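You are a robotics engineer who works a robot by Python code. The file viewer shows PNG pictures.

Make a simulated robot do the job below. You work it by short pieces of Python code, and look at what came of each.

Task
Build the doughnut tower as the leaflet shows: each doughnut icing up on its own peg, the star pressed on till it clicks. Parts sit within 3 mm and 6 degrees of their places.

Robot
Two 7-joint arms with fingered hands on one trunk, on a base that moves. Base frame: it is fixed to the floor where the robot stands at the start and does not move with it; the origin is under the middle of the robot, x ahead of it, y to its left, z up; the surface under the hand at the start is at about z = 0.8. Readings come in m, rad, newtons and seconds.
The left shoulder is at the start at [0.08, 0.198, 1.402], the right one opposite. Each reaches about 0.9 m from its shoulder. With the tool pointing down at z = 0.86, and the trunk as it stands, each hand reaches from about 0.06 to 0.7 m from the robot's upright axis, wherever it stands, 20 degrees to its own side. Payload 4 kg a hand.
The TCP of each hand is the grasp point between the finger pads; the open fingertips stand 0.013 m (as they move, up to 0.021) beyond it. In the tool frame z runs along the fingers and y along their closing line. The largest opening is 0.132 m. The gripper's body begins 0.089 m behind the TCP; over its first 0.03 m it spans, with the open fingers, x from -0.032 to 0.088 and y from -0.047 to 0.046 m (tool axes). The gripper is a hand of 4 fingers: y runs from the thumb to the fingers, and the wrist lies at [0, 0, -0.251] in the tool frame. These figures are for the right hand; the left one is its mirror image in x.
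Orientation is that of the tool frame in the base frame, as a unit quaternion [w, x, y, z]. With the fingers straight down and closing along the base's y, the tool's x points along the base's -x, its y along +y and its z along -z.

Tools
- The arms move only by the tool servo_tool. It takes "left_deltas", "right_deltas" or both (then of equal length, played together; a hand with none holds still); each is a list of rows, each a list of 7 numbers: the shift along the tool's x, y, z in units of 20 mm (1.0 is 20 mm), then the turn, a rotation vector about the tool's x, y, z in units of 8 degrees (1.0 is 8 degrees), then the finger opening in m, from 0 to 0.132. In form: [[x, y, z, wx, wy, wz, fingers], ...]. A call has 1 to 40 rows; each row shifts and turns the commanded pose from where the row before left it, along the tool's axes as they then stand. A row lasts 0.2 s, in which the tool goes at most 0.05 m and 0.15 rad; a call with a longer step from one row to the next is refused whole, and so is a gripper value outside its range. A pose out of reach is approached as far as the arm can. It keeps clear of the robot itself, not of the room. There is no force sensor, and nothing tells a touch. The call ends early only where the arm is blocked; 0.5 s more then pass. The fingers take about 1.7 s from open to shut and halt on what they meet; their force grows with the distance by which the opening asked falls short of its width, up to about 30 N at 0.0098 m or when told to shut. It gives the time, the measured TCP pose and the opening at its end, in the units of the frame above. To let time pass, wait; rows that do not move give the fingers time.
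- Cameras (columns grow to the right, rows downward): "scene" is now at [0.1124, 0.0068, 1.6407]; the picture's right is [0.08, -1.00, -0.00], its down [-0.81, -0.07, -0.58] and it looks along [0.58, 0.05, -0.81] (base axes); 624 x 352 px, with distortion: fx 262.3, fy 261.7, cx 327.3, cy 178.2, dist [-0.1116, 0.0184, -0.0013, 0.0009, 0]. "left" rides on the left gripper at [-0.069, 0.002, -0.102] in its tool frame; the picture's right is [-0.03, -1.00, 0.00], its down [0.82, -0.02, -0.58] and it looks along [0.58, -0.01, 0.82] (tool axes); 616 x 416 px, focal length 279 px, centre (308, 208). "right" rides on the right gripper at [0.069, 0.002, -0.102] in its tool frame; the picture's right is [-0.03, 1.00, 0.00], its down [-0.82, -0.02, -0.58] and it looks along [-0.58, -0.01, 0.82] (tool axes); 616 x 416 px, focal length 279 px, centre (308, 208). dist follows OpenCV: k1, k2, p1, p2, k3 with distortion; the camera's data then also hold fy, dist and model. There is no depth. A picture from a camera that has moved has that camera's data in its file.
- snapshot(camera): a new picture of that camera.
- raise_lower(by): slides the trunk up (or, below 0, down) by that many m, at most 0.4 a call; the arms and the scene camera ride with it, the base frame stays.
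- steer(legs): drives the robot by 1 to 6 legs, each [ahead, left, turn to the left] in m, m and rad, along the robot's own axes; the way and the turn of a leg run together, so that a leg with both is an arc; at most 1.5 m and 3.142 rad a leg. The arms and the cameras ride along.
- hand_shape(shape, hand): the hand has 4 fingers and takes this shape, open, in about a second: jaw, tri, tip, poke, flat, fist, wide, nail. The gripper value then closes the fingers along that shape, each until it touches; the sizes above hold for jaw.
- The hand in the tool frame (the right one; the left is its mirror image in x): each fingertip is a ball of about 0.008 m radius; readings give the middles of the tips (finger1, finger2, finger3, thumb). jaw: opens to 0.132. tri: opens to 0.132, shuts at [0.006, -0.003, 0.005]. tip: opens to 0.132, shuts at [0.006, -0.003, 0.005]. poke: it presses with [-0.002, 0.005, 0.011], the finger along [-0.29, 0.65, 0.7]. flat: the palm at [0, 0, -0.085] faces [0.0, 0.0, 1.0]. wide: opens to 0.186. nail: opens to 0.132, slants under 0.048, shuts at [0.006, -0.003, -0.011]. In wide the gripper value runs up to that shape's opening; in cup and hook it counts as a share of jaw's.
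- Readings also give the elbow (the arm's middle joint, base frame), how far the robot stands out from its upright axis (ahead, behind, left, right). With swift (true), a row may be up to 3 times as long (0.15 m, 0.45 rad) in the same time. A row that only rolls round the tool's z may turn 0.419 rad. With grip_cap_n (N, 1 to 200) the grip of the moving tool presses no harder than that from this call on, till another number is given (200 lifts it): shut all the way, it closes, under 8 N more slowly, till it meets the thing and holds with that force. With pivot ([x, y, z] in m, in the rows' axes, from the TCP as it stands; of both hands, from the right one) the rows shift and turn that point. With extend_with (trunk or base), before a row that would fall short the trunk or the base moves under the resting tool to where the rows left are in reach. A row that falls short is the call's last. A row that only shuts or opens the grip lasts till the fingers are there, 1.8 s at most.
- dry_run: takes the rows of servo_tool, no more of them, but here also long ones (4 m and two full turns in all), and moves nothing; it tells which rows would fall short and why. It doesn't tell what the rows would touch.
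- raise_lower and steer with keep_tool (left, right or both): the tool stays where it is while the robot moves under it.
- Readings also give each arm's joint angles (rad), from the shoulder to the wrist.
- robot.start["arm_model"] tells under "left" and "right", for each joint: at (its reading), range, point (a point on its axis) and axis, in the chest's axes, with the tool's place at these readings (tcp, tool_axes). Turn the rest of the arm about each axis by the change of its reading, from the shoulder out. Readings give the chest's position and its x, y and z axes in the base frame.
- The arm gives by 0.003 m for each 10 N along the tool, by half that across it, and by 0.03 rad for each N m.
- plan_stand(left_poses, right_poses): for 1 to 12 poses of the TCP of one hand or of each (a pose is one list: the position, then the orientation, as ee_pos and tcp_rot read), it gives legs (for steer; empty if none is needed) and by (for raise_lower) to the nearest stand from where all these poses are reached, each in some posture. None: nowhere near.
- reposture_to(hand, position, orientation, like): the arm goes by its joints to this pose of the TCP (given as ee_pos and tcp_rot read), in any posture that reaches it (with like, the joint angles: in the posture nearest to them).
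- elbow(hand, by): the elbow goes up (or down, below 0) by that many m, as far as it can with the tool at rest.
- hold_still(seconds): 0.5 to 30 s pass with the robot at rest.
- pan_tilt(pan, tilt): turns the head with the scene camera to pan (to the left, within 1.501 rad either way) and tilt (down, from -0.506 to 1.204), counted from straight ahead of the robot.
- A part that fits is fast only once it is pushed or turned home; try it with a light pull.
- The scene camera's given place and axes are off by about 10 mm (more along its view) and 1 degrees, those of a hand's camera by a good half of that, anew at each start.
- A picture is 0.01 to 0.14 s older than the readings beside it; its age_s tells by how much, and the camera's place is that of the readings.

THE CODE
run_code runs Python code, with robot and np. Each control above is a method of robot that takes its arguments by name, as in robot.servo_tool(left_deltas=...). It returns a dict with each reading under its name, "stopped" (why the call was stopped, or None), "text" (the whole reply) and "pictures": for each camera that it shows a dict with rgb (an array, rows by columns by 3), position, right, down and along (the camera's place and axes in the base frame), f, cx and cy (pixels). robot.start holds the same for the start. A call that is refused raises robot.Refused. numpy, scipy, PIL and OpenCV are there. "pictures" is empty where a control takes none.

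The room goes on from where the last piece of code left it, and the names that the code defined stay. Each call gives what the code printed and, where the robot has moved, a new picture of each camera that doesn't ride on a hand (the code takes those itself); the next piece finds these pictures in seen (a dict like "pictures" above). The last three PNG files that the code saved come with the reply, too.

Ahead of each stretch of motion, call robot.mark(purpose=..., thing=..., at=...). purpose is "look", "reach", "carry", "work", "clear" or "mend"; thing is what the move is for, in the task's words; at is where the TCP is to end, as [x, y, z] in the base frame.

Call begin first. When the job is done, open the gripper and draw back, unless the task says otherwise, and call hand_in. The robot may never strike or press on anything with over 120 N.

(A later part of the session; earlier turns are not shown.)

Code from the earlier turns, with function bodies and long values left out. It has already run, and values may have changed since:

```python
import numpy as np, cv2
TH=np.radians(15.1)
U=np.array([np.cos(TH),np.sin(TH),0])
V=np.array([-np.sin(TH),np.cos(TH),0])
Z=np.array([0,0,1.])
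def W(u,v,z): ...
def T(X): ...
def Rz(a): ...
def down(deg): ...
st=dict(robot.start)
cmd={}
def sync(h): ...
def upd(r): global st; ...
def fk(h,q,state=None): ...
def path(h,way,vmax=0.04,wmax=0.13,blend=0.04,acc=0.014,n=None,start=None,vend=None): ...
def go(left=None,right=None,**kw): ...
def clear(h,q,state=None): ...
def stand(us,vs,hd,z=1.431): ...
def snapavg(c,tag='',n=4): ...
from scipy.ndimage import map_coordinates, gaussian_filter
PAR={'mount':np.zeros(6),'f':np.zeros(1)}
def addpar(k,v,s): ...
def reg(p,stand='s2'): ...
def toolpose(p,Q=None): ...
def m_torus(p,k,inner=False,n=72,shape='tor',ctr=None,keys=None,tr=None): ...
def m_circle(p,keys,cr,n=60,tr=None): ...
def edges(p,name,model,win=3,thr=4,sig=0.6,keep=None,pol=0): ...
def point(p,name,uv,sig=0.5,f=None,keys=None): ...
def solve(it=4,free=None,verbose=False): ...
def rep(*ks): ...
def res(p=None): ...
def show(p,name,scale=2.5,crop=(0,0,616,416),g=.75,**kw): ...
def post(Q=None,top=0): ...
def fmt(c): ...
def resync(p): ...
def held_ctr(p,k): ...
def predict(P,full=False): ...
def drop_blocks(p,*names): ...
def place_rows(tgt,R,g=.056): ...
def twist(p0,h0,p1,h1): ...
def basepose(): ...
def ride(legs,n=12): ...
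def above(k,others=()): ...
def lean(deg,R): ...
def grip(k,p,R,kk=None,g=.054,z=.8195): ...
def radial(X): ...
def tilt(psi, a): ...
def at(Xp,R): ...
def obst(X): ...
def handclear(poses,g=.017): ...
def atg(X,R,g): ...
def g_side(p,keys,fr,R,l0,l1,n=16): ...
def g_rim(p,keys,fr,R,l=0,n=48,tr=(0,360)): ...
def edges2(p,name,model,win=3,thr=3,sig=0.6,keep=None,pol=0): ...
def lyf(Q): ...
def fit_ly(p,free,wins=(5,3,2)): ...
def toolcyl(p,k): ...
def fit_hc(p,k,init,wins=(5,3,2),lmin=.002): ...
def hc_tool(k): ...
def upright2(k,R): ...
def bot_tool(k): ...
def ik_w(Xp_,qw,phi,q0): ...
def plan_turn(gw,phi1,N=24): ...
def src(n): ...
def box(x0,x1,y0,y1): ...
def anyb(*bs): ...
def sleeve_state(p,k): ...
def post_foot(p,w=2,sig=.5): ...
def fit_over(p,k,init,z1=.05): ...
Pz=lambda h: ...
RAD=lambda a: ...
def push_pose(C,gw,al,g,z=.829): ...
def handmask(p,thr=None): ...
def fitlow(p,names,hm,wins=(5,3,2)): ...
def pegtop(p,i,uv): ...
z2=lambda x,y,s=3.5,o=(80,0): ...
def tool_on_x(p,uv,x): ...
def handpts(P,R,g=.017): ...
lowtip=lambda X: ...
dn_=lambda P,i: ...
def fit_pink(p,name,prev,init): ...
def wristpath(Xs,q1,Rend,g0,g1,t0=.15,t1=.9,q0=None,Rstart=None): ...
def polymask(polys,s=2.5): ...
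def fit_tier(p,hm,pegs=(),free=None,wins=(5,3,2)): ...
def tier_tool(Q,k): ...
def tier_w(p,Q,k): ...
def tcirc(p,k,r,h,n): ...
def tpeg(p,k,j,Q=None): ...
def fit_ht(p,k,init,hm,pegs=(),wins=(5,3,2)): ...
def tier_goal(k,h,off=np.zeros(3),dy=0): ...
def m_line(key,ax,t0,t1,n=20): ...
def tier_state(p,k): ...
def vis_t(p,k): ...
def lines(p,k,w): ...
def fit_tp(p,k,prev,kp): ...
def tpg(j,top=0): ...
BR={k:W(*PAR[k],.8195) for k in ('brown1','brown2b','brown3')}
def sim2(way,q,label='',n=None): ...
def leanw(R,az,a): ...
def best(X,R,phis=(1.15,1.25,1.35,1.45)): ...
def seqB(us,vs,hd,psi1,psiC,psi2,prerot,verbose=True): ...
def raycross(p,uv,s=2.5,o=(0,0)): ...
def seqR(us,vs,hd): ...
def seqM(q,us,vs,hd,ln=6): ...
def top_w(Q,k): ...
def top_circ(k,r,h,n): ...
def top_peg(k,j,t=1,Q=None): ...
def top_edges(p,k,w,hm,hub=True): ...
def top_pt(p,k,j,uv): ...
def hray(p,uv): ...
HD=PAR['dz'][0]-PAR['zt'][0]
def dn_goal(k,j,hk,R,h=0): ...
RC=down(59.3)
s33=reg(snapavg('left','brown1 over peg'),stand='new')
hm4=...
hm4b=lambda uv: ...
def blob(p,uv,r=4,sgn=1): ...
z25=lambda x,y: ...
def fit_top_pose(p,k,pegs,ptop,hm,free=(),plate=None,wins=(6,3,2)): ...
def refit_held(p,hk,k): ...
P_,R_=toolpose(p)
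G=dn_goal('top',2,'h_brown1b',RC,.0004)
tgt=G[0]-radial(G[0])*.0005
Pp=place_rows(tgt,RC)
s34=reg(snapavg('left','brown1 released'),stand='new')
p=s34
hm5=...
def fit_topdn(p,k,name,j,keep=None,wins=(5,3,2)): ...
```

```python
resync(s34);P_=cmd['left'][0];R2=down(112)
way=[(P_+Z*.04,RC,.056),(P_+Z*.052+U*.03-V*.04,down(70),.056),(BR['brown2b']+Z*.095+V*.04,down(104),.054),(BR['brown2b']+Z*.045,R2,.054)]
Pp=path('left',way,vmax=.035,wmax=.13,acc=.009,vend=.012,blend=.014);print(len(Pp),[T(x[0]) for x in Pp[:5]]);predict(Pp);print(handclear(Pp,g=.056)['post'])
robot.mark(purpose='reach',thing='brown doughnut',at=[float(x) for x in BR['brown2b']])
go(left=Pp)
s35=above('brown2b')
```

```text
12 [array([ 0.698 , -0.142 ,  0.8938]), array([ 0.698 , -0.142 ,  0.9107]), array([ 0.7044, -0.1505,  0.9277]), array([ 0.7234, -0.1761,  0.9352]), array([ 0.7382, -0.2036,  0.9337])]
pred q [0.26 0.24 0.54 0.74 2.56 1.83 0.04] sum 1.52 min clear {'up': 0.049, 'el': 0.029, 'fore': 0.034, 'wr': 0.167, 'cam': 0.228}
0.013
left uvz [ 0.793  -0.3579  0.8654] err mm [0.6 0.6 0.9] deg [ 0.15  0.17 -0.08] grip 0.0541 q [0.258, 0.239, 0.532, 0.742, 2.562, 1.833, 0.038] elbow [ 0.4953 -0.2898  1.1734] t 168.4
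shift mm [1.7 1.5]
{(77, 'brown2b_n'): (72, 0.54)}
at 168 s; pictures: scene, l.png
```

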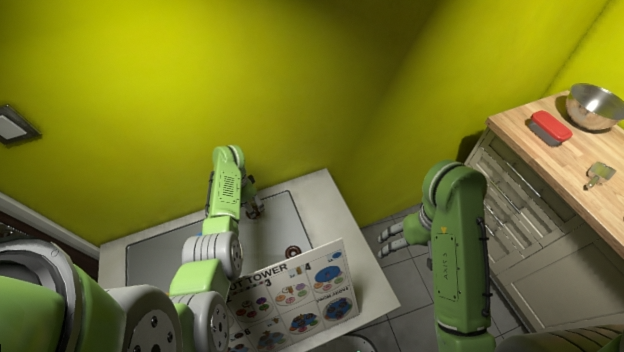

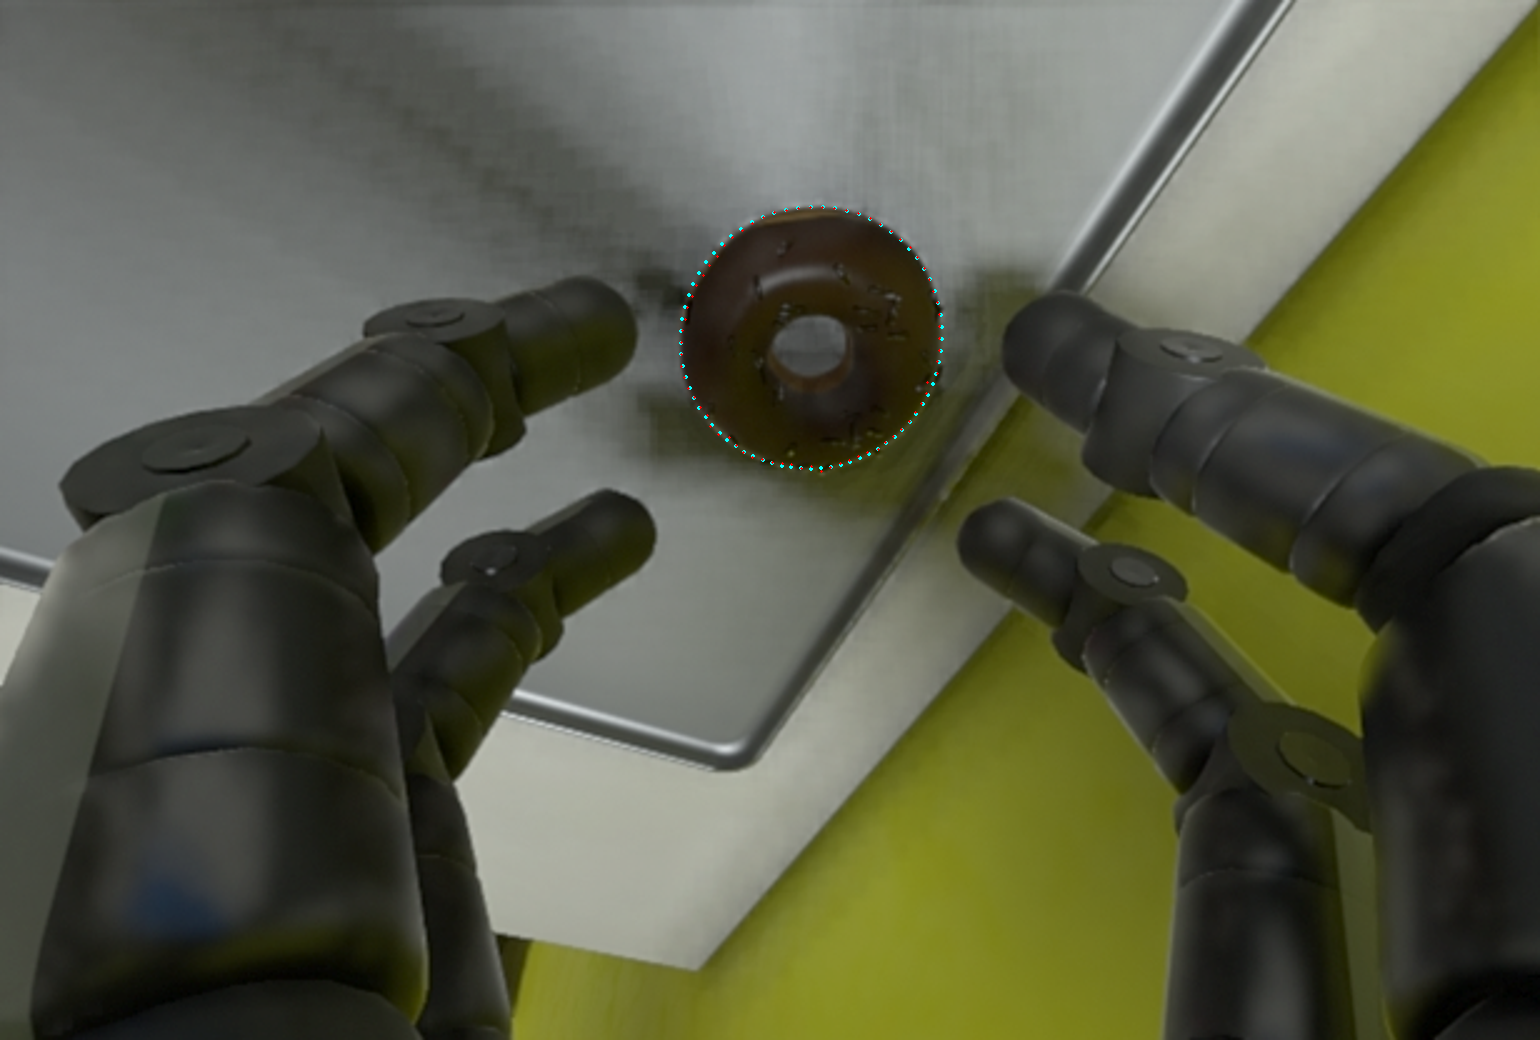

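```python
PAR['brown2b_n']=PAR['brown2b_n']-np.array([.0006,-.0002])
s36=grip('brown2b',s35,R2,kk='brown2b_n',g=.053,z=.8203)
q=np.array(st['left_joint angles']);P_=cmd['left'][0]
qq=sim2([(P_+Z*.06,R2,0),(W(.79,-.385,.945),R2,0)],q,'up')
for M_ in ((.22,-.075,-24),(.22,-.07,-22)): seqM(qq,*M_)
```

```text
pred q [0.26 0.34 0.37 0.66 2.65 1.64 0.12] sum 1.37 min clear {'up': 0.048, 'el': 0.043, 'fore': 0.083, 'wr': 0.262, 'cam': 0.273}
left uvz [ 0.7932 -0.3574  0.8211] err mm [-0.3 -0.6  0.8] deg [-0.49 -0.03  0.28] grip 0.0397 q [0.265, 0.333, 0.374, 0.663, 2.66, 1.634, 0.124] elbow [ 0.5054 -0.2895  1.1654] t 171.0
[[-0.0182, 0.0265, 0.005], [0.0182, 0.0278, 0.0056], [0.0179, -0.0286, 0.0054], [-0.0182, -0.0272, 0.0047]] {'up': 0.047, 'el': 0.042, 'fore': 0.081, 'wr': 0.261, 'cam': 0.288}
h_brown2b [ 0.6 -0.3  4. ] +- [0.2 0.1 0.3]
{(78, 'h_brown2b'): (70, 0.43), (78, 'h_brown2b_in'): (23, 1.04)}
up 6 end [ 0.21  0.16  0.75  0.81  2.41  2.12 -0.06] err 0.0 leaf 0.041 self [0.106 0.203 0.154] q5 2.41 2.64 q6 1.69 2.12 q7 -0.06 0.1
STAND 0.22 -0.075 -24 axis [ 0.067 -0.224]
[ 0.6981 -0.1787  0.9449]
pegB 5 end [0.12 0.3  0.52 0.74 2.54 1.89 0.21] err 0.0 leaf 0.036 self [0.108 0.203 0.156] q5 2.42 2.54 q6 1.89 2.1 q7 -0.02 0.21
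b3 15 end [-0.33  0.89 -0.12  0.38  2.8   1.46  1.88] err 0.0 leaf 0.03 self [0.121 0.201 0.166] q5 2.42 2.8 q6 1.46 2.15 q7 0.19 1.88
pegA 13 end [0.18 0.05 0.62 0.97 2.41 2.16 1.06] err 0.0 leaf 0.022 self [0.082 0.198 0.131] q5 2.33 2.75 q6 1.59 2.3 q7 1.0 1.83
star 0 18 end [ 0.46 -0.29  0.85  0.98  2.55  1.87 -0.64] err 0.0 leaf 0.028 self [0.024 0.172 0.068] q5 2.29 2.55 q6 1.87 2.33 q7 -0.7 1.02
  post 10 end [ 0.15  0.07  0.83  0.79  2.44  2.08 -0.44] err 0.0 leaf 0.053 self [0.026 0.173 0.071] q5 2.35 2.53 q6 1.91 2.22 q7 -0.73 -0.44
star 12 18 end [ 0.61 -0.25  0.8   0.99  2.72  1.92 -0.81] err 0.0 leaf 0.028 self [0.027 0.166 0.067] q5 2.31 2.72 q6 1.92 2.32 q7 -0.85 1.02
  post 10 end [ 0.26  0.03  0.8   0.88  2.65  2.07 -0.52] err 0.0 leaf 0.051 self [0.035 0.169 0.076] q5 2.56 2.7 q6 1.97 2.23 q7 -0.87 -0.52
STAND 0.22 -0.07 -22 axis [ 0.073 -0.224]
[ 0.7014 -0.157   0.9449]
pegB 5 end [0.08 0.31 0.51 0.73 2.54 1.88 0.22] err 0.0 leaf 0.037 self [0.108 0.203 0.156] q5 2.42 2.54 q6 1.88 2.11 q7 -0.02 0.22
b3 15 end [-0.38  0.96 -0.18  0.33  2.82  1.41  1.9 ] err 0.002 leaf 0.034 self [0.122 0.199 0.167] q5 2.42 2.82 q6 1.41 2.14 q7 0.2 1.9
pegA 13 end [ 0.13 -0.03  0.88  0.71  2.48  2.04  1.14] err 0.0 leaf 0.037 self [0.068 0.196 0.119] q5 2.42 2.77 q6 1.53 2.16 q7 1.09 1.86
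star 0 18 end [ 0.42 -0.39  1.13  0.7   2.61  1.73 -0.56] err 0.0 leaf 0.044 self [0.007 0.168 0.053] q5 2.39 2.61 q6 1.73 2.18 q7 -0.61 1.11
  post 10 end [ 0.11  0.02  1.06  0.52  2.51  1.94 -0.36] err 0.0 leaf 0.062 self [0.01  0.169 0.056] q5 2.44 2.59 q6 1.77 2.07 q7 -0.63 -0.36
star 12 18 end [ 0.56 -0.35  1.08  0.72  2.79  1.79 -0.75] err 0.0 leaf 0.045 self [0.009 0.16  0.049] q5 2.41 2.79 q6 1.79 2.17 q7 -0.78 1.11
  post 10 end [ 0.22 -0.04  1.05  0.61  2.72  1.93 -0.46] err 0.0 leaf 0.069 self [0.019 0.163 0.059] q5 2.65 2.77 q6 1.84 2.07 q7 -0.79 -0.46
at 171 s; pictures: scene, l.png
```

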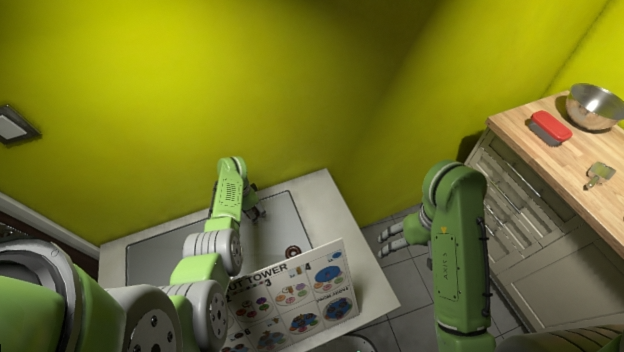

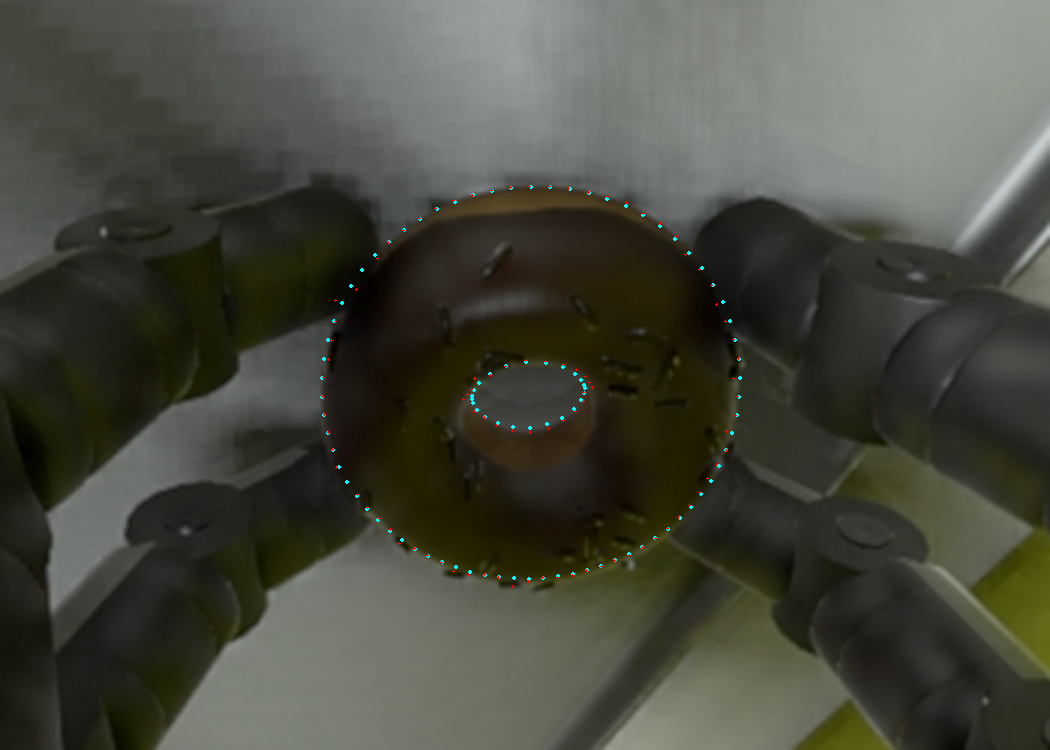

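```python
S,A=stand(.222,-.076,-25,1.428);p0,h0=basepose();h1=TH+np.radians(-25);leg=twist(p0,h0,S['chest position'][:2],h1);print(leg)
RB=down(119.2);G=dn_goal('topb',1,'h_brown2b',RB,.052)
Rr=Rz(h0-h1);Xp=np.r_[p0,0]+Rr@(G[0]-np.r_[S['chest position'][:2],0]);Rp=Rr@RB;print(T(Xp))
Pp=path('left',[(P_+Z*.04,R2,0),(Xp,Rp,0)],vmax=.035,acc=.009,blend=.03);predict(Pp)
robot.mark(purpose='carry',thing='brown doughnut',at=[float(x) for x in dn_goal('topb',1,'h_brown2b',RB)[0]])
go(left=Pp);ride([leg])
```

```text
[-0.1538604717036859, 0.10524758805742179, 0.054212404052561364]
[ 0.7865 -0.42    0.9372]
pred q [0.13 0.21 0.68 0.8  2.44 2.08 0.11] sum 1.69 min clear {'up': 0.047, 'el': 0.042, 'fore': 0.082, 'wr': 0.254, 'cam': 0.245}
left uvz [ 0.7869 -0.4218  0.9361] err mm [ 0.4 -1.7 -1.1] deg [-0.29 -0.35  0.14] grip 0.0371 q [0.136, 0.209, 0.675, 0.808, 2.44, 2.077, 0.108] elbow [ 0.4969 -0.313   1.1878] t 172.9
tcp [[0.78, -0.405], [0.766, -0.372], [0.751, -0.339], [0.736, -0.306], [0.721, -0.273], [0.705, -0.241], [0.697, -0.225]] post 1 leaf {'up': 0.065, 'el': 0.057, 'fore': 0.062, 'wr': 0.164, 'cam': 0.152} right 0.059
at 173 s; pictures: scene
```

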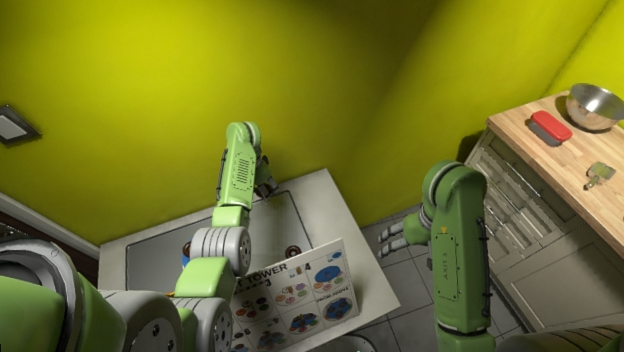

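```python
r=upd(robot.steer(legs=[leg]));sync('left');cmd['left'][2]=0
print(st['robot x, y, heading'],T(st['left_ee_pos']),T(st['right_ee_pos']),st['left_grip_width'],T(fk('left',st['left_joint angles'])[0][1]),st['time'])
s37=reg(snapavg('left','brown2 over peg'),stand='new');p=s37
addpar(p['k'],np.zeros(6),[.003,.003,.001,.003,.003,.006])
show(p,'b.png',2.5,g=.6,pts=[top_peg('topb',j) for j in range(3)]+[post(top=1)],circs=[(top_w(PAR,'topb')[0],.0791)])
```

```text
[0.1212, -0.1952, -0.173] [ 0.6965 -0.2201  0.9372] [ 0.3077 -0.5204  1.0814] 0.037 [ 0.2214 -0.0746  1.4299] 175.0
at 175 s; pictures: scene, b.png
```

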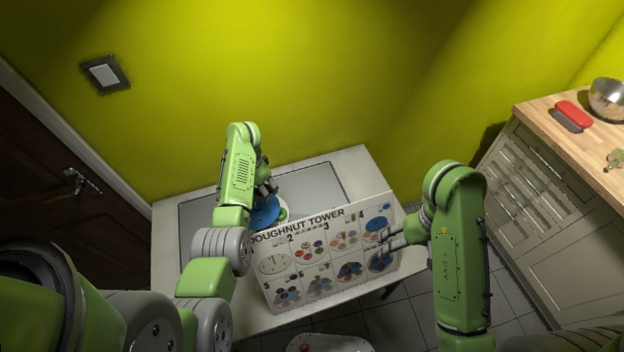

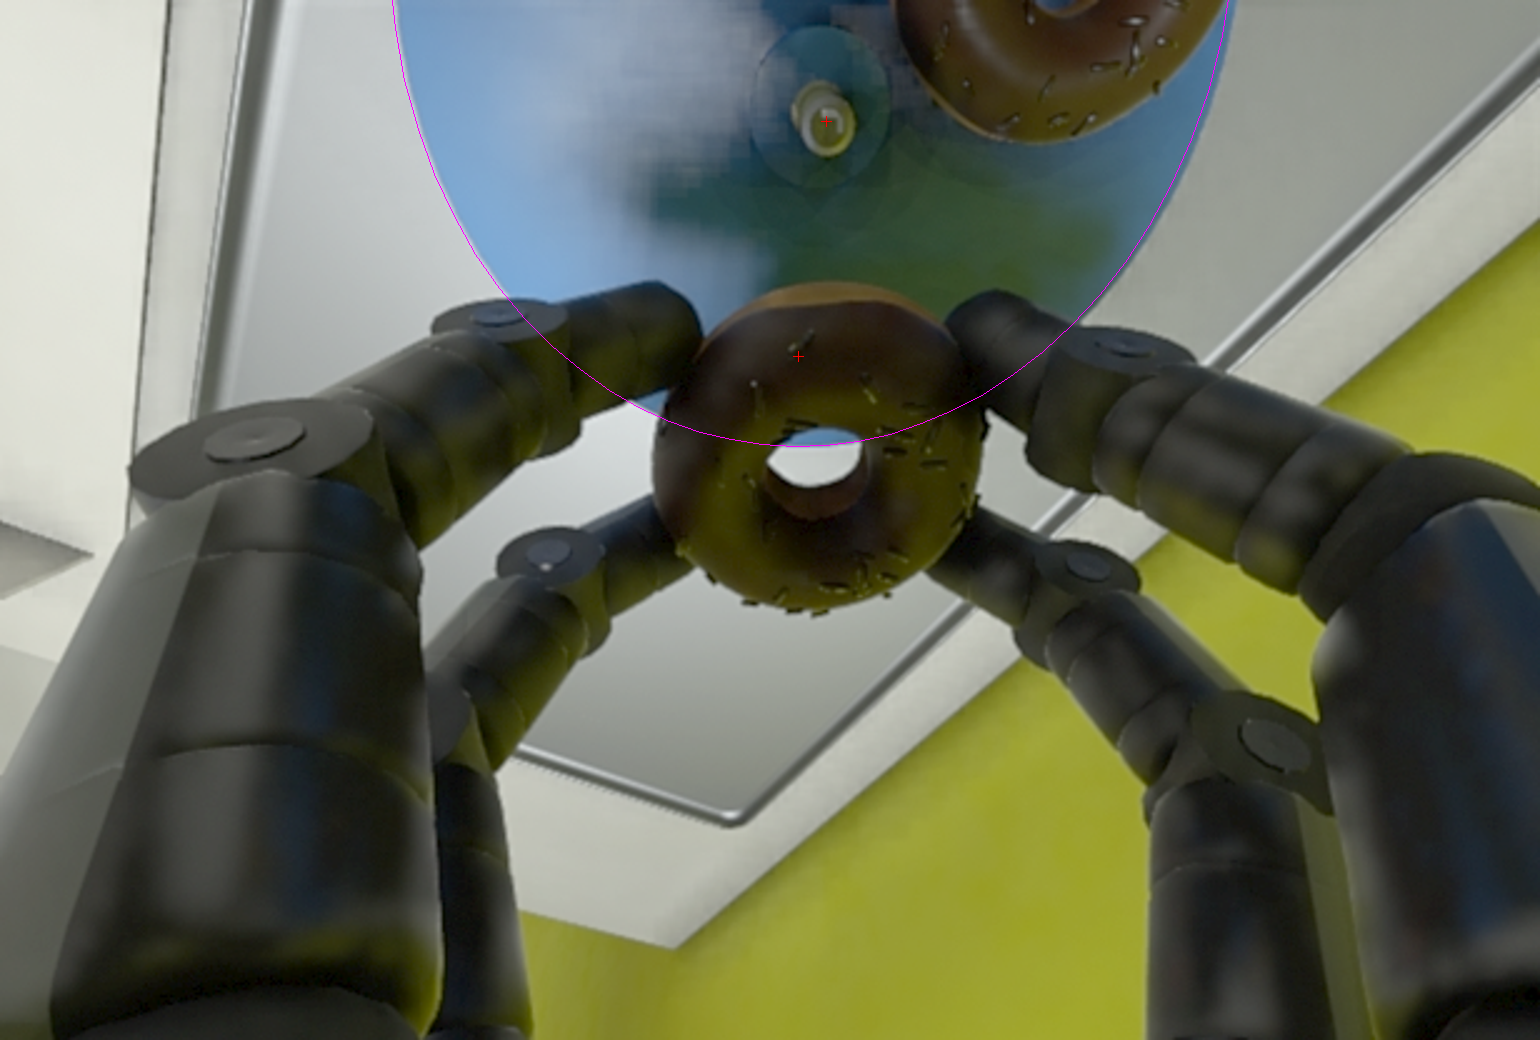

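```python
p=s37
addpar('topc',PAR['topb'].copy(),[.0005,.0005,.0005,.005,.005,.01])
keepr=lambda uv:(uv[:,1]<112)|((uv[:,1]>160)&(uv[:,1]<168)&(uv[:,0]<262)&(uv[:,0]>250))|box(312,340,172,182)(uv)
fit_top_pose(p,'topc',[],z25(828,126),keepr,wins=(4,2))
def dn_block(p,k,name,j,w,keep=None):
    def ctr(Q): o,Rt=top_w(Q,k);return top_peg(k,j,0,Q)+Rt[:,2]*HD+U*Q[name][0]+V*Q[name][1]
    edges(p,name,m_torus(p,name,ctr=ctr,keys=[name,k]),w,sig=1.5,keep=keep)
for w in (4,2.5,2):
    edges2(p,'Lfar',m_line('Lfar',1,-.5,0,80),w,sig=1.5,keep=anyb(box(490,614,0,140),box(300,385,245,325)))
    edges2(p,'Ffar',m_line('Ffar',1,-.34,-.145,40),w,sig=1.5,keep=box(0,100,0,180))
    edges(p,'ptip',m_circle(p,['base'],lambda Q:(post(Q,1)-Z*.001,Q['base'][9]),24),min(w,3),sig=.8,keep=lambda uv:uv[:,1]>48)
    top_edges(p,'topc',w,keepr,hub=True);dn_block(p,'topc','o_b1',2,w)
    solve(2,free=[p['k'],'topc'])
rep(p['k']);rep('topc');res(p);print('yaw',np.degrees(PAR['topc'][5]))
refit_held(p,'h_brown2b','h_brown2c')
P_,R_=toolpose(p);print('doughnut - seat mm',(T(P_+R_@PAR['h_brown2c']-top_peg('topc',1,0)-Z*HD)*1000).round(1))
show(p,'b.png',2.5,g=.6,pts=[top_peg('topc',j) for j in range(3)]+[post(top=1)])
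```

```text
shot79 [-0.8  0.1 -0.1 -6.6  1.5  0.2] +- [0.3 0.3 0.2 2.3 2.3 6. ]
{(79, 'posttop'): (1, 0.64), (79, 'toprim'): (38, 0.28)}
shot79 [-0.9  0.6  0.3 -5.7 -1.2  2.3] +- [0.1 0.1 0.3 2.  1.6 2.3]
topc [  -0.9    0.2  869.5   -3.9    0.9 3127.4] +- [0.1 0.2 0.3 3.1 2.5 4.4]
{(79, 'posttop'): (1, 0.49), (79, 'toprim'): (38, 0.12), (79, 'Lfar'): (42, 0.37), (79, 'Ffar'): (18, 0.28), (79, 'ptip'): (13, 0.49), (79, 'tophub'): (39, 0.3), (79, 'o_b1'): (29, 0.53)}
yaw 179.18790780660262
h_brown2c [ 1.3 -0.2  4.2] +- [0.2 0.1 0.3]
doughnut - seat mm [-0.7  2.1 51.4]
at 175 s; pictures: b.png
```

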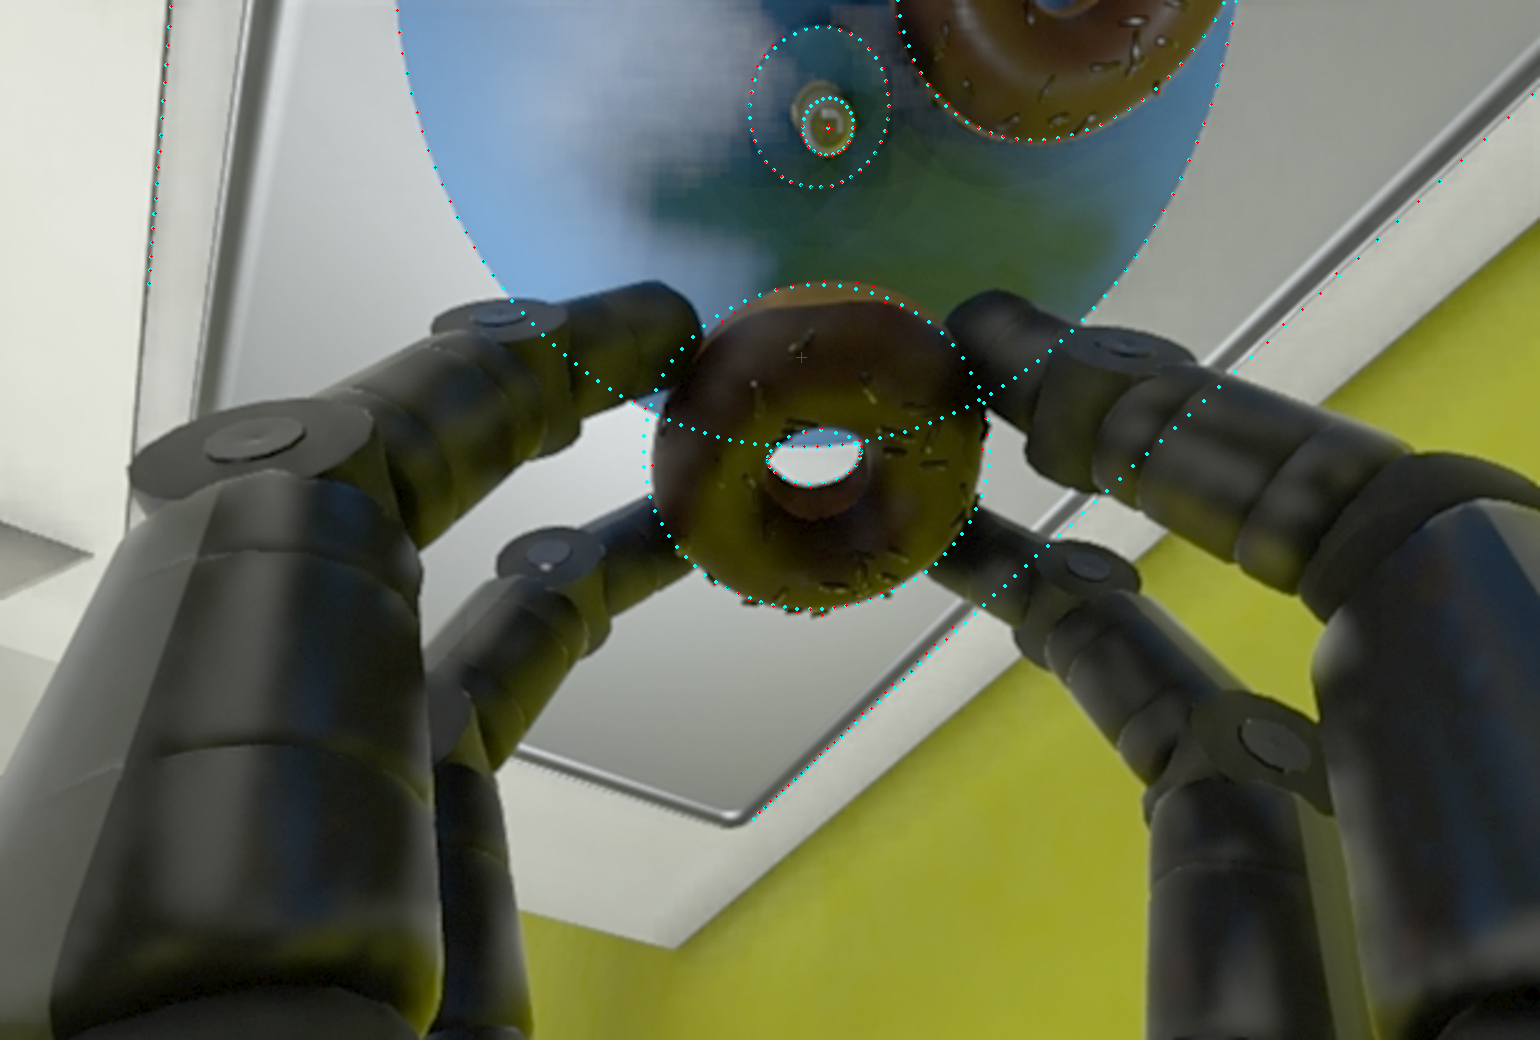

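```python
drop_blocks(s37,'h_brown2c','h_brown2c_in')
resync(s37)
G=dn_goal('topc',1,'h_brown2c',RB,.004);tgt=G[0]-radial(G[0])*.0006
Pp=path('left',[(tgt+Z*.025,RB,0),(tgt,RB,0)],vmax=.014,acc=.005,vend=.004,blend=.006);predict(Pp)
go(left=Pp)
s38=reg(snapavg('left','brown2 low'),stand='new');p=s38
addpar(p['k'],PAR[s37['k']].copy(),[.001,.001,.001,.003,.003,.003])
show(p,'b.png',2.5,g=.55,pts=[top_peg('topc',j) for j in range(3)]+[post(top=1)],circs=[(top_w(PAR,'topc')[0],.0791)])
```

```text
pred q [0.13 0.28 0.53 0.76 2.53 1.9  0.2 ] sum 1.56 min clear {'up': 0.081, 'el': 0.036, 'fore': 0.041, 'wr': 0.164, 'cam': 0.152}
left uvz [ 0.6987 -0.2232  0.8883] err mm [ 2.6 -1.9 -1.6] deg [0.39 0.13 0.05] grip 0.037 q [0.129, 0.283, 0.527, 0.756, 2.522, 1.906, 0.204] elbow [ 0.4076 -0.133   1.1784] t 176.7
at 177 s; pictures: scene, b.png
```

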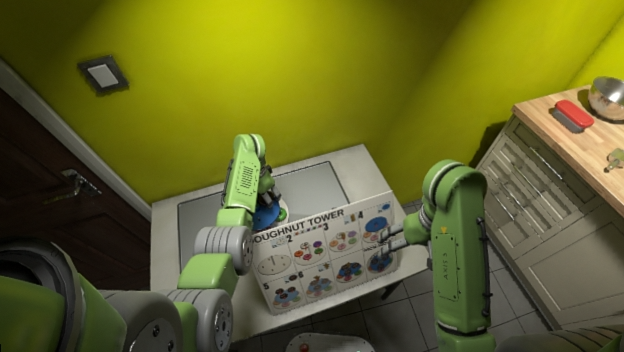

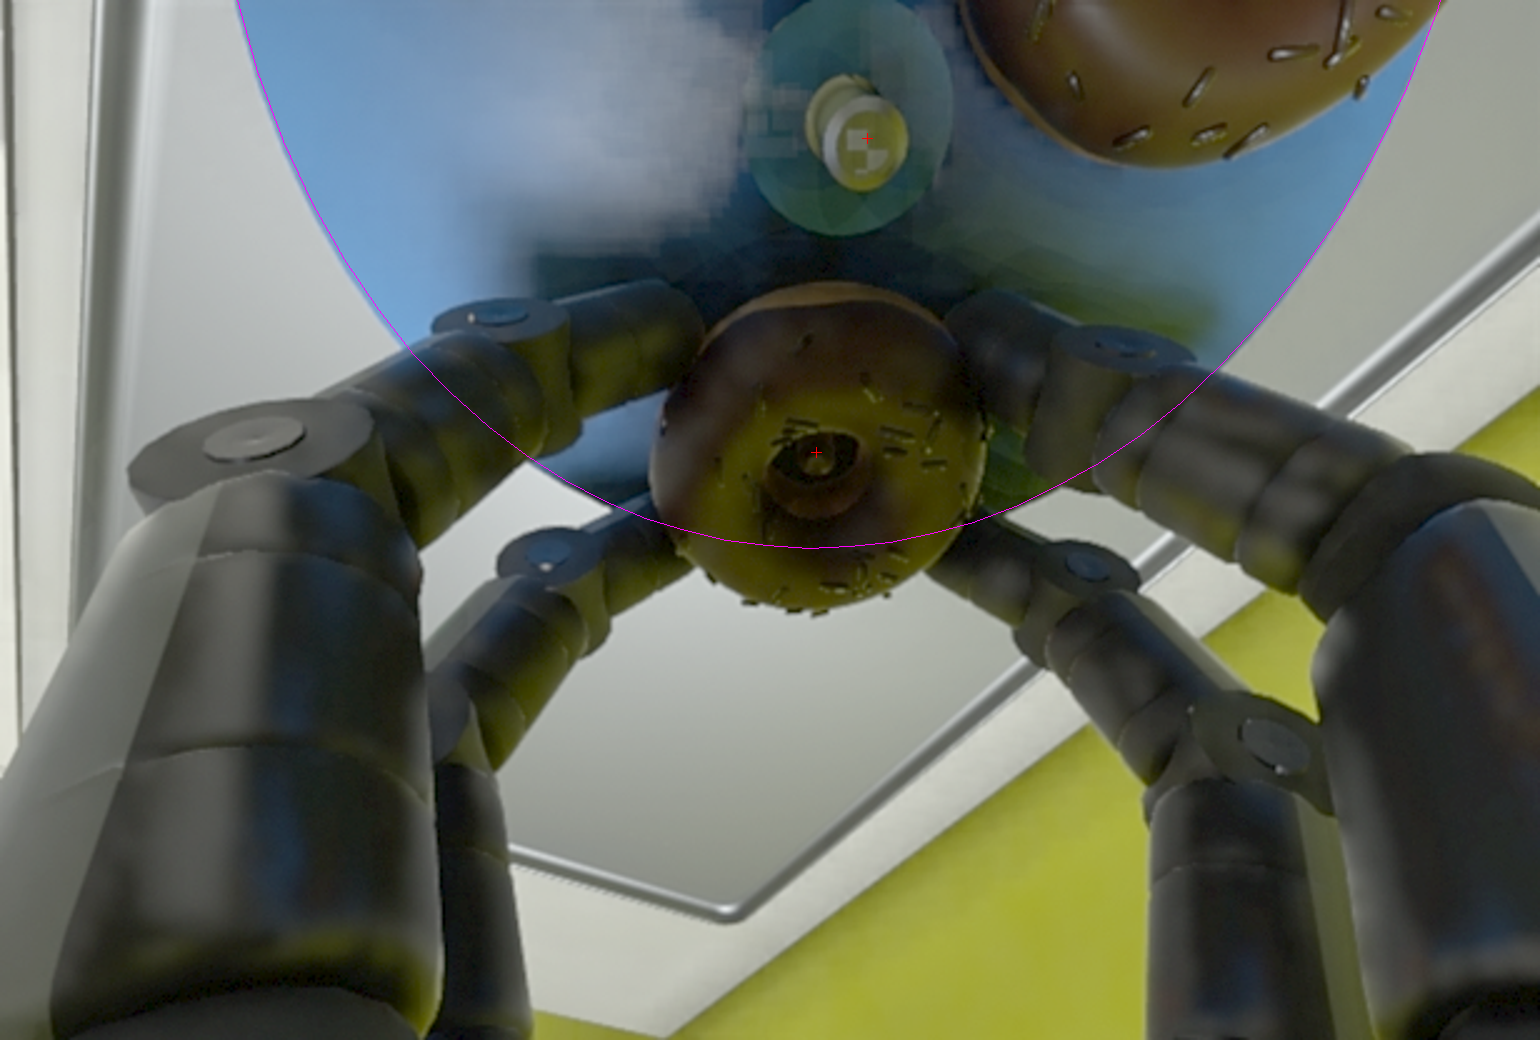

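```python
p=s38
keepr=lambda uv:(uv[:,1]<125)|box(215,250,183,200)(uv)|box(392,420,195,207)(uv)
top_pt(p,'topc',1,z25(815,461))
for w in (4,2.5,2):
    edges(p,'ptip',m_circle(p,['base'],lambda Q:(post(Q,1)-Z*.001,Q['base'][9]),24),min(w,3),sig=.8,keep=lambda uv:uv[:,1]>50)
    top_edges(p,'topc',w,keepr,hub=True);dn_block(p,'topc','o_b1',2,w)
    solve(2,free=[p['k']])
rep(p['k']);res(p)
refit_held(p,'h_brown2c','h_brown2d');drop_blocks(p,'h_brown2d','h_brown2d_in')
P_,R_=toolpose(p);d_=T(P_+R_@PAR['h_brown2d']-top_peg('topc',1,0)-Z*HD);print('doughnut - seat mm',(d_*1000).round(1))
assert np.abs(d_[:2]).max()<.003 and .001<d_[2]<.006
resync(p);G=dn_goal('topc',1,'h_brown2d',RB,.0003)
go(left=[(P_*.4+G[0]*.6,RB,0),G,G,(G[0],RB,.056)])
s39=reg(snapavg('left','brown2 released'),stand='new');p=s39
addpar(p['k'],PAR[s38['k']].copy(),[.001,.001,.001,.003,.003,.003])
show(p,'b.png',2.5,g=.55,pts=[top_peg('topc',j) for j in range(3)]+[post(top=1)],circs=[(top_w(PAR,'topc')[0],.0791)])
```

```text
shot80 [-1.5  1.4  0.  -5.2 -2.1  3.6] +- [0.1 0.1 0.1 1.6 1.6 1.9]
{(80, 'tpeg1'): (1, 0.53), (80, 'ptip'): (15, 0.4), (80, 'toprim'): (32, 0.15), (80, 'tophub'): (33, 0.39), (80, 'o_b1'): (24, 0.57)}
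h_brown2d [ 1.6 -0.2  4.9] +- [0.2 0.1 0.3]
doughnut - seat mm [ 1.  -1.4  2.3]
left uvz [ 0.6981 -0.2244  0.8859] err mm [ 1.7 -3.1 -1. ] deg [ 0.55  0.15 -0.46] grip 0.0559 q [0.129, 0.279, 0.525, 0.757, 2.524, 1.902, 0.197] elbow [ 0.4044 -0.1372  1.1789] t 178.1
at 178 s; pictures: scene, b.png
```

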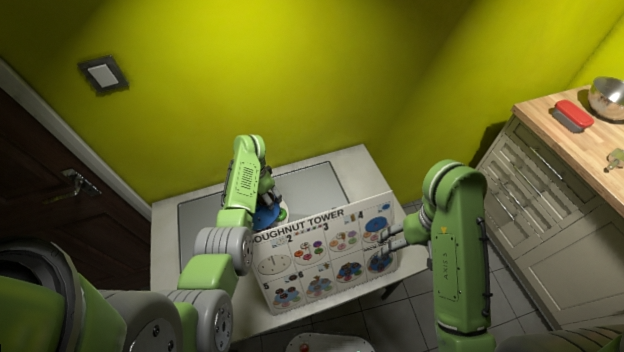

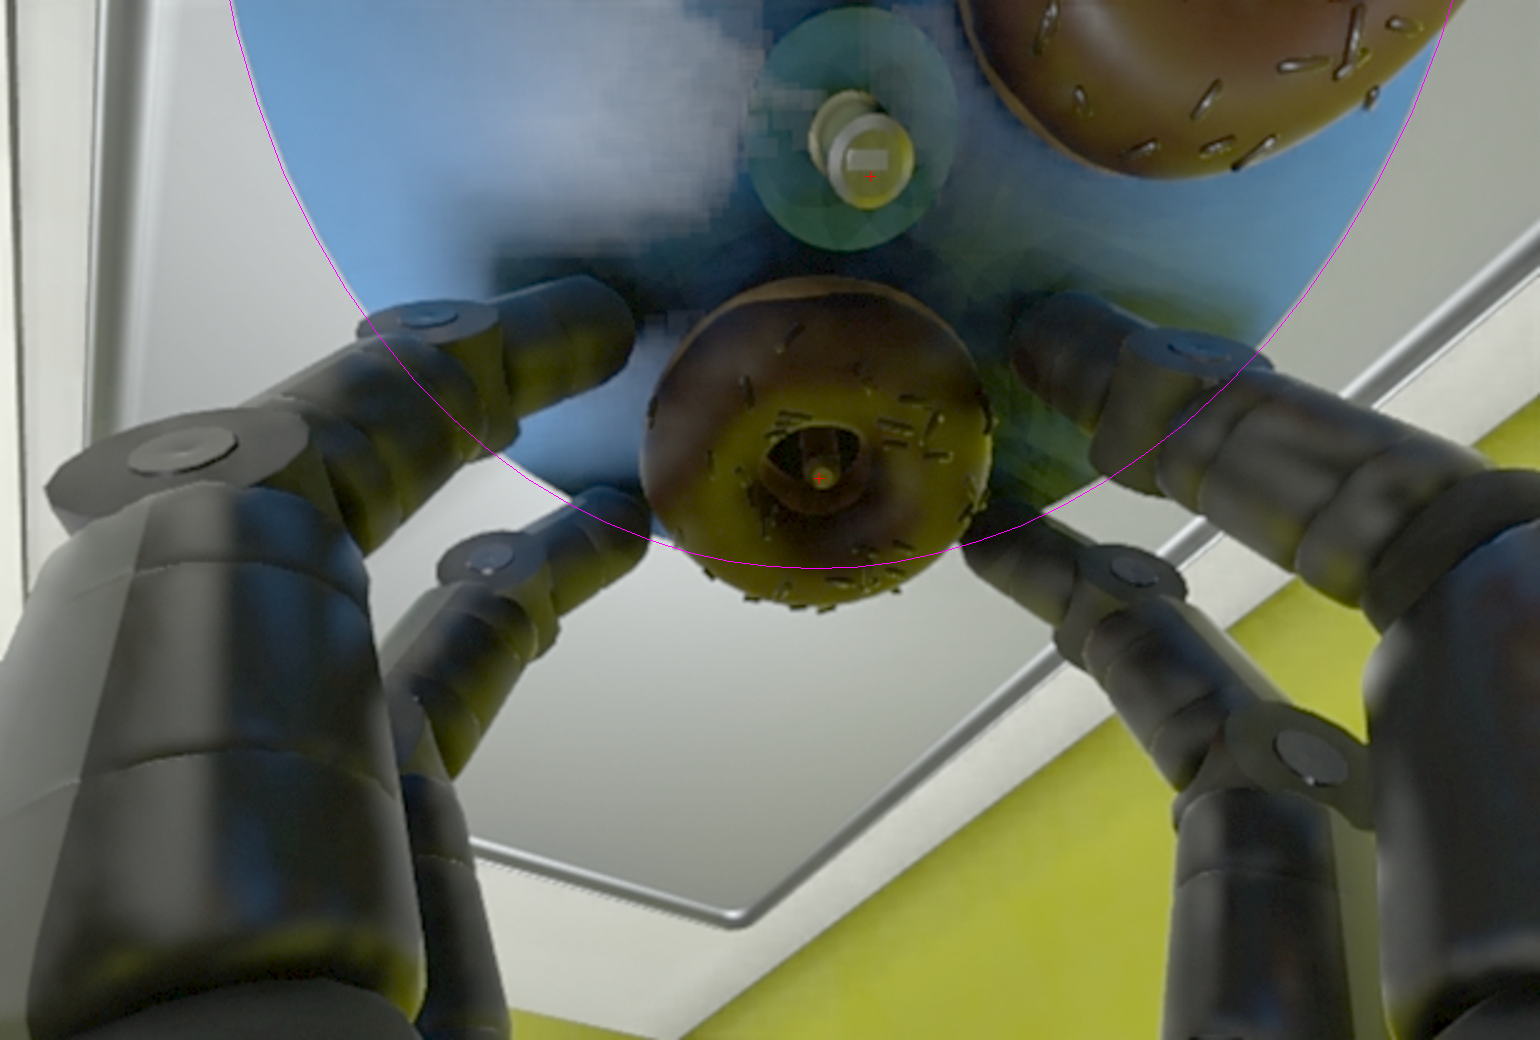

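```python
p=s39
keepr=lambda uv:(uv[:,1]<120)|box(200,228,183,205)(uv)|box(420,440,190,207)(uv)
top_pt(p,'topc',1,z25(821,476))
for w in (7,3,2):
    edges(p,'ptip',m_circle(p,['base'],lambda Q:(post(Q,1)-Z*.001,Q['base'][9]),24),w,sig=.8,keep=lambda uv:uv[:,1]>60)
    top_edges(p,'topc',w,keepr,hub=True);dn_block(p,'topc','o_b1',2,w)
    solve(2,free=[p['k']])
rep(p['k']);res(p)
fit_topdn(p,'topc','o_b2',1)
show(p,'b.png',3.5,(160,0,480,270),g=.55,pts=[top_peg('topc',j) for j in range(3)]+[post(top=1)])
resync(p);P_=cmd['left'][0];q=np.array(st['left_joint angles'])
for ln,psi in ((6,180),(5,180),(6,165)):
    R3=lean(ln,down(psi))
    way=[(P_+Z*.035,RB,.056),(P_+Z*.05-V*.04,down(128),.056),(BR['brown3']+Z*.10+V*.06+U*.035,lean(ln,down(psi-8)),.054),(BR['brown3']+Z*.045,R3,.054)]
    q1=sim2(way,q,'b3');q2=sim2([(BR['brown3'],R3,0)],q1,'   down');print(fmt(clear('left',q2)))
```

```text
shot81 [-1.1  0.8  0.7 -5.  -0.5  4.1] +- [0.1 0.1 0.1 1.7 1.7 1.8]
{(81, 'tpeg1'): (1, 0.79), (81, 'ptip'): (15, 0.39), (81, 'toprim'): (30, 0.27), (81, 'tophub'): (40, 0.36), (81, 'o_b1'): (27, 0.72)}
o_b2 offset mm [-0.6  0.3]
b3 13 end [-0.32  0.62  0.16  0.64  2.65  1.8   1.76] err 0.0 leaf 0.039 self [0.12  0.202 0.166] q5 2.44 2.65 q6 1.8 2.11 q7 0.17 1.76
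   down 3 end [-0.32  0.9  -0.13  0.37  2.8   1.44  1.88] err 0.0 leaf 0.031 self [0.176 0.165 0.209] q5 2.68 2.8 q6 1.44 1.73 q7 1.78 1.88
{'up': 0.119, 'el': 0.05, 'fore': 0.035, 'wr': 0.079, 'cam': 0.073}
b3 13 end [-0.33  0.59  0.17  0.66  2.64  1.8   1.76] err 0.0 leaf 0.037 self [0.12  0.202 0.166] q5 2.44 2.64 q6 1.8 2.1 q7 0.17 1.76
   down 3 end [-0.33  0.81 -0.06  0.44  2.77  1.49  1.88] err 0.0 leaf 0.027 self [0.172 0.166 0.206] q5 2.67 2.77 q6 1.49 1.73 q7 1.79 1.88
{'up': 0.11, 'el': 0.041, 'fore': 0.027, 'wr': 0.075, 'cam': 0.072}
b3 11 end [-0.32  0.61  0.18  0.62  2.66  1.79  1.5 ] err 0.0 leaf 0.04 self [0.12  0.203 0.166] q5 2.44 2.66 q6 1.79 2.1 q7 0.17 1.5
   down 3 end [-0.32  0.9  -0.12  0.36  2.81  1.44  1.62] err 0.0 leaf 0.032 self [0.176 0.166 0.209] q5 2.68 2.81 q6 1.44 1.73 q7 1.52 1.62
{'up': 0.12, 'el': 0.05, 'fore': 0.036, 'wr': 0.079, 'cam': 0.075}
at 178 s; pictures: b.png
```

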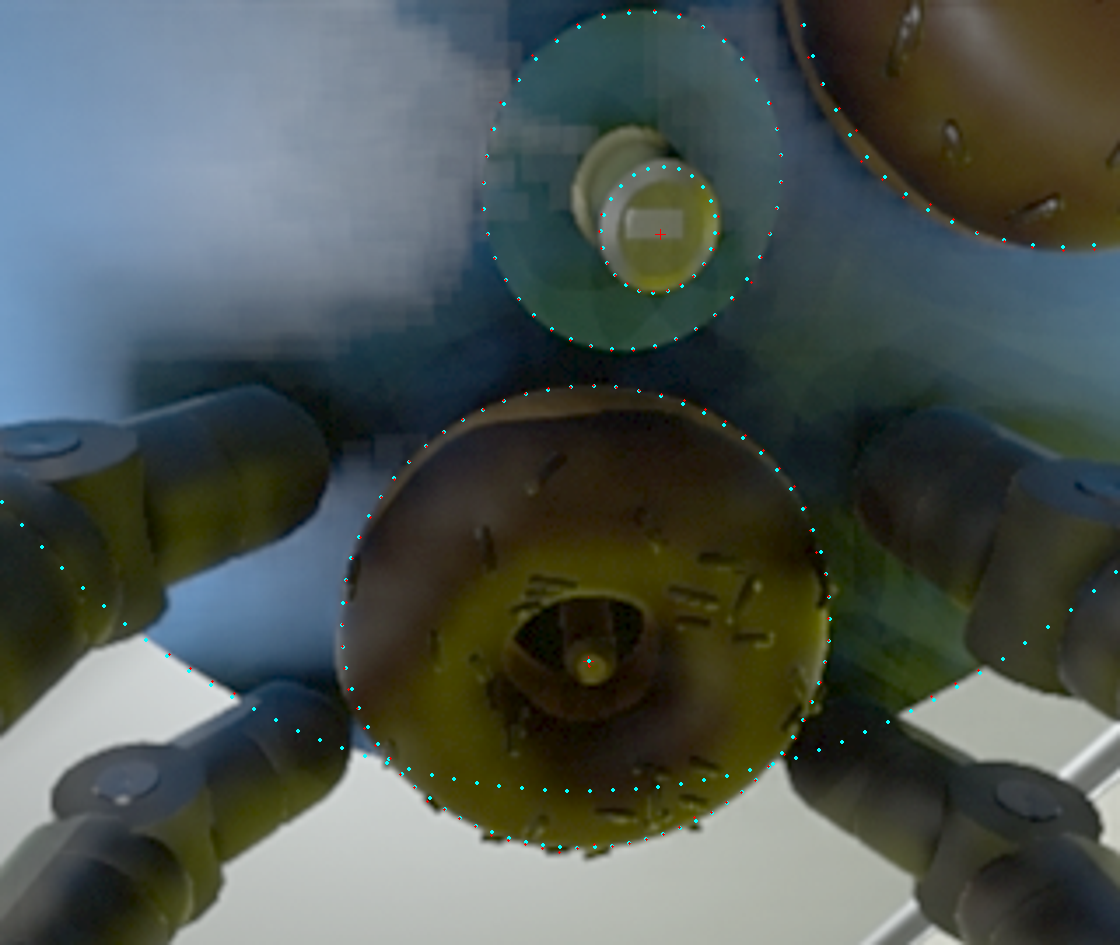

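```python
R3=lean(5.5,down(180))
way=[(P_+Z*.035,RB,.056),(P_+Z*.05-V*.04,down(128),.056),(BR['brown3']+Z*.10+V*.06+U*.035,lean(5.5,down(172)),.054),(BR['brown3']+Z*.045+U*.002,R3,.054)]
Pp=path('left',way,vmax=.035,wmax=.13,acc=.009,vend=.012,blend=.014);print(len(Pp),[T(x[0]) for x in Pp[:5]]);predict(Pp);print(handclear(Pp,g=.056)['post'])
robot.mark(purpose='reach',thing='brown doughnut',at=[float(x) for x in BR['brown3']])
go(left=Pp);print(fmt(clear('left',st['left_joint angles'])))
s40=above('brown3')
```

```text
14 [array([ 0.696 , -0.2218,  0.8954]), array([ 0.696 , -0.2221,  0.9119]), array([ 0.696 , -0.2357,  0.9273]), array([ 0.6938, -0.2638,  0.936 ]), array([ 0.6827, -0.2831,  0.934 ])]
pred q [-0.32  0.61  0.16  0.64  2.65  1.79  1.76] sum 1.42 min clear {'up': 0.082, 'el': 0.039, 'fore': 0.039, 'wr': 0.074, 'cam': 0.051}
0.032
left uvz [ 0.5878 -0.4426  0.8638] err mm [ 0.3 -0.2 -0.7] deg [ 0.22 -0.32 -0.04] grip 0.0548 q [-0.325, 0.6, 0.159, 0.667, 2.637, 1.803, 1.758] elbow [ 0.3947 -0.2349  1.1953] t 181.7
{'up': 0.1, 'el': 0.041, 'fore': 0.037, 'wr': 0.073, 'cam': 0.051}
shift mm [-0.4 -0.9]
{(82, 'brown3_n'): (72, 0.44)}
at 182 s; pictures: scene, l.png
```

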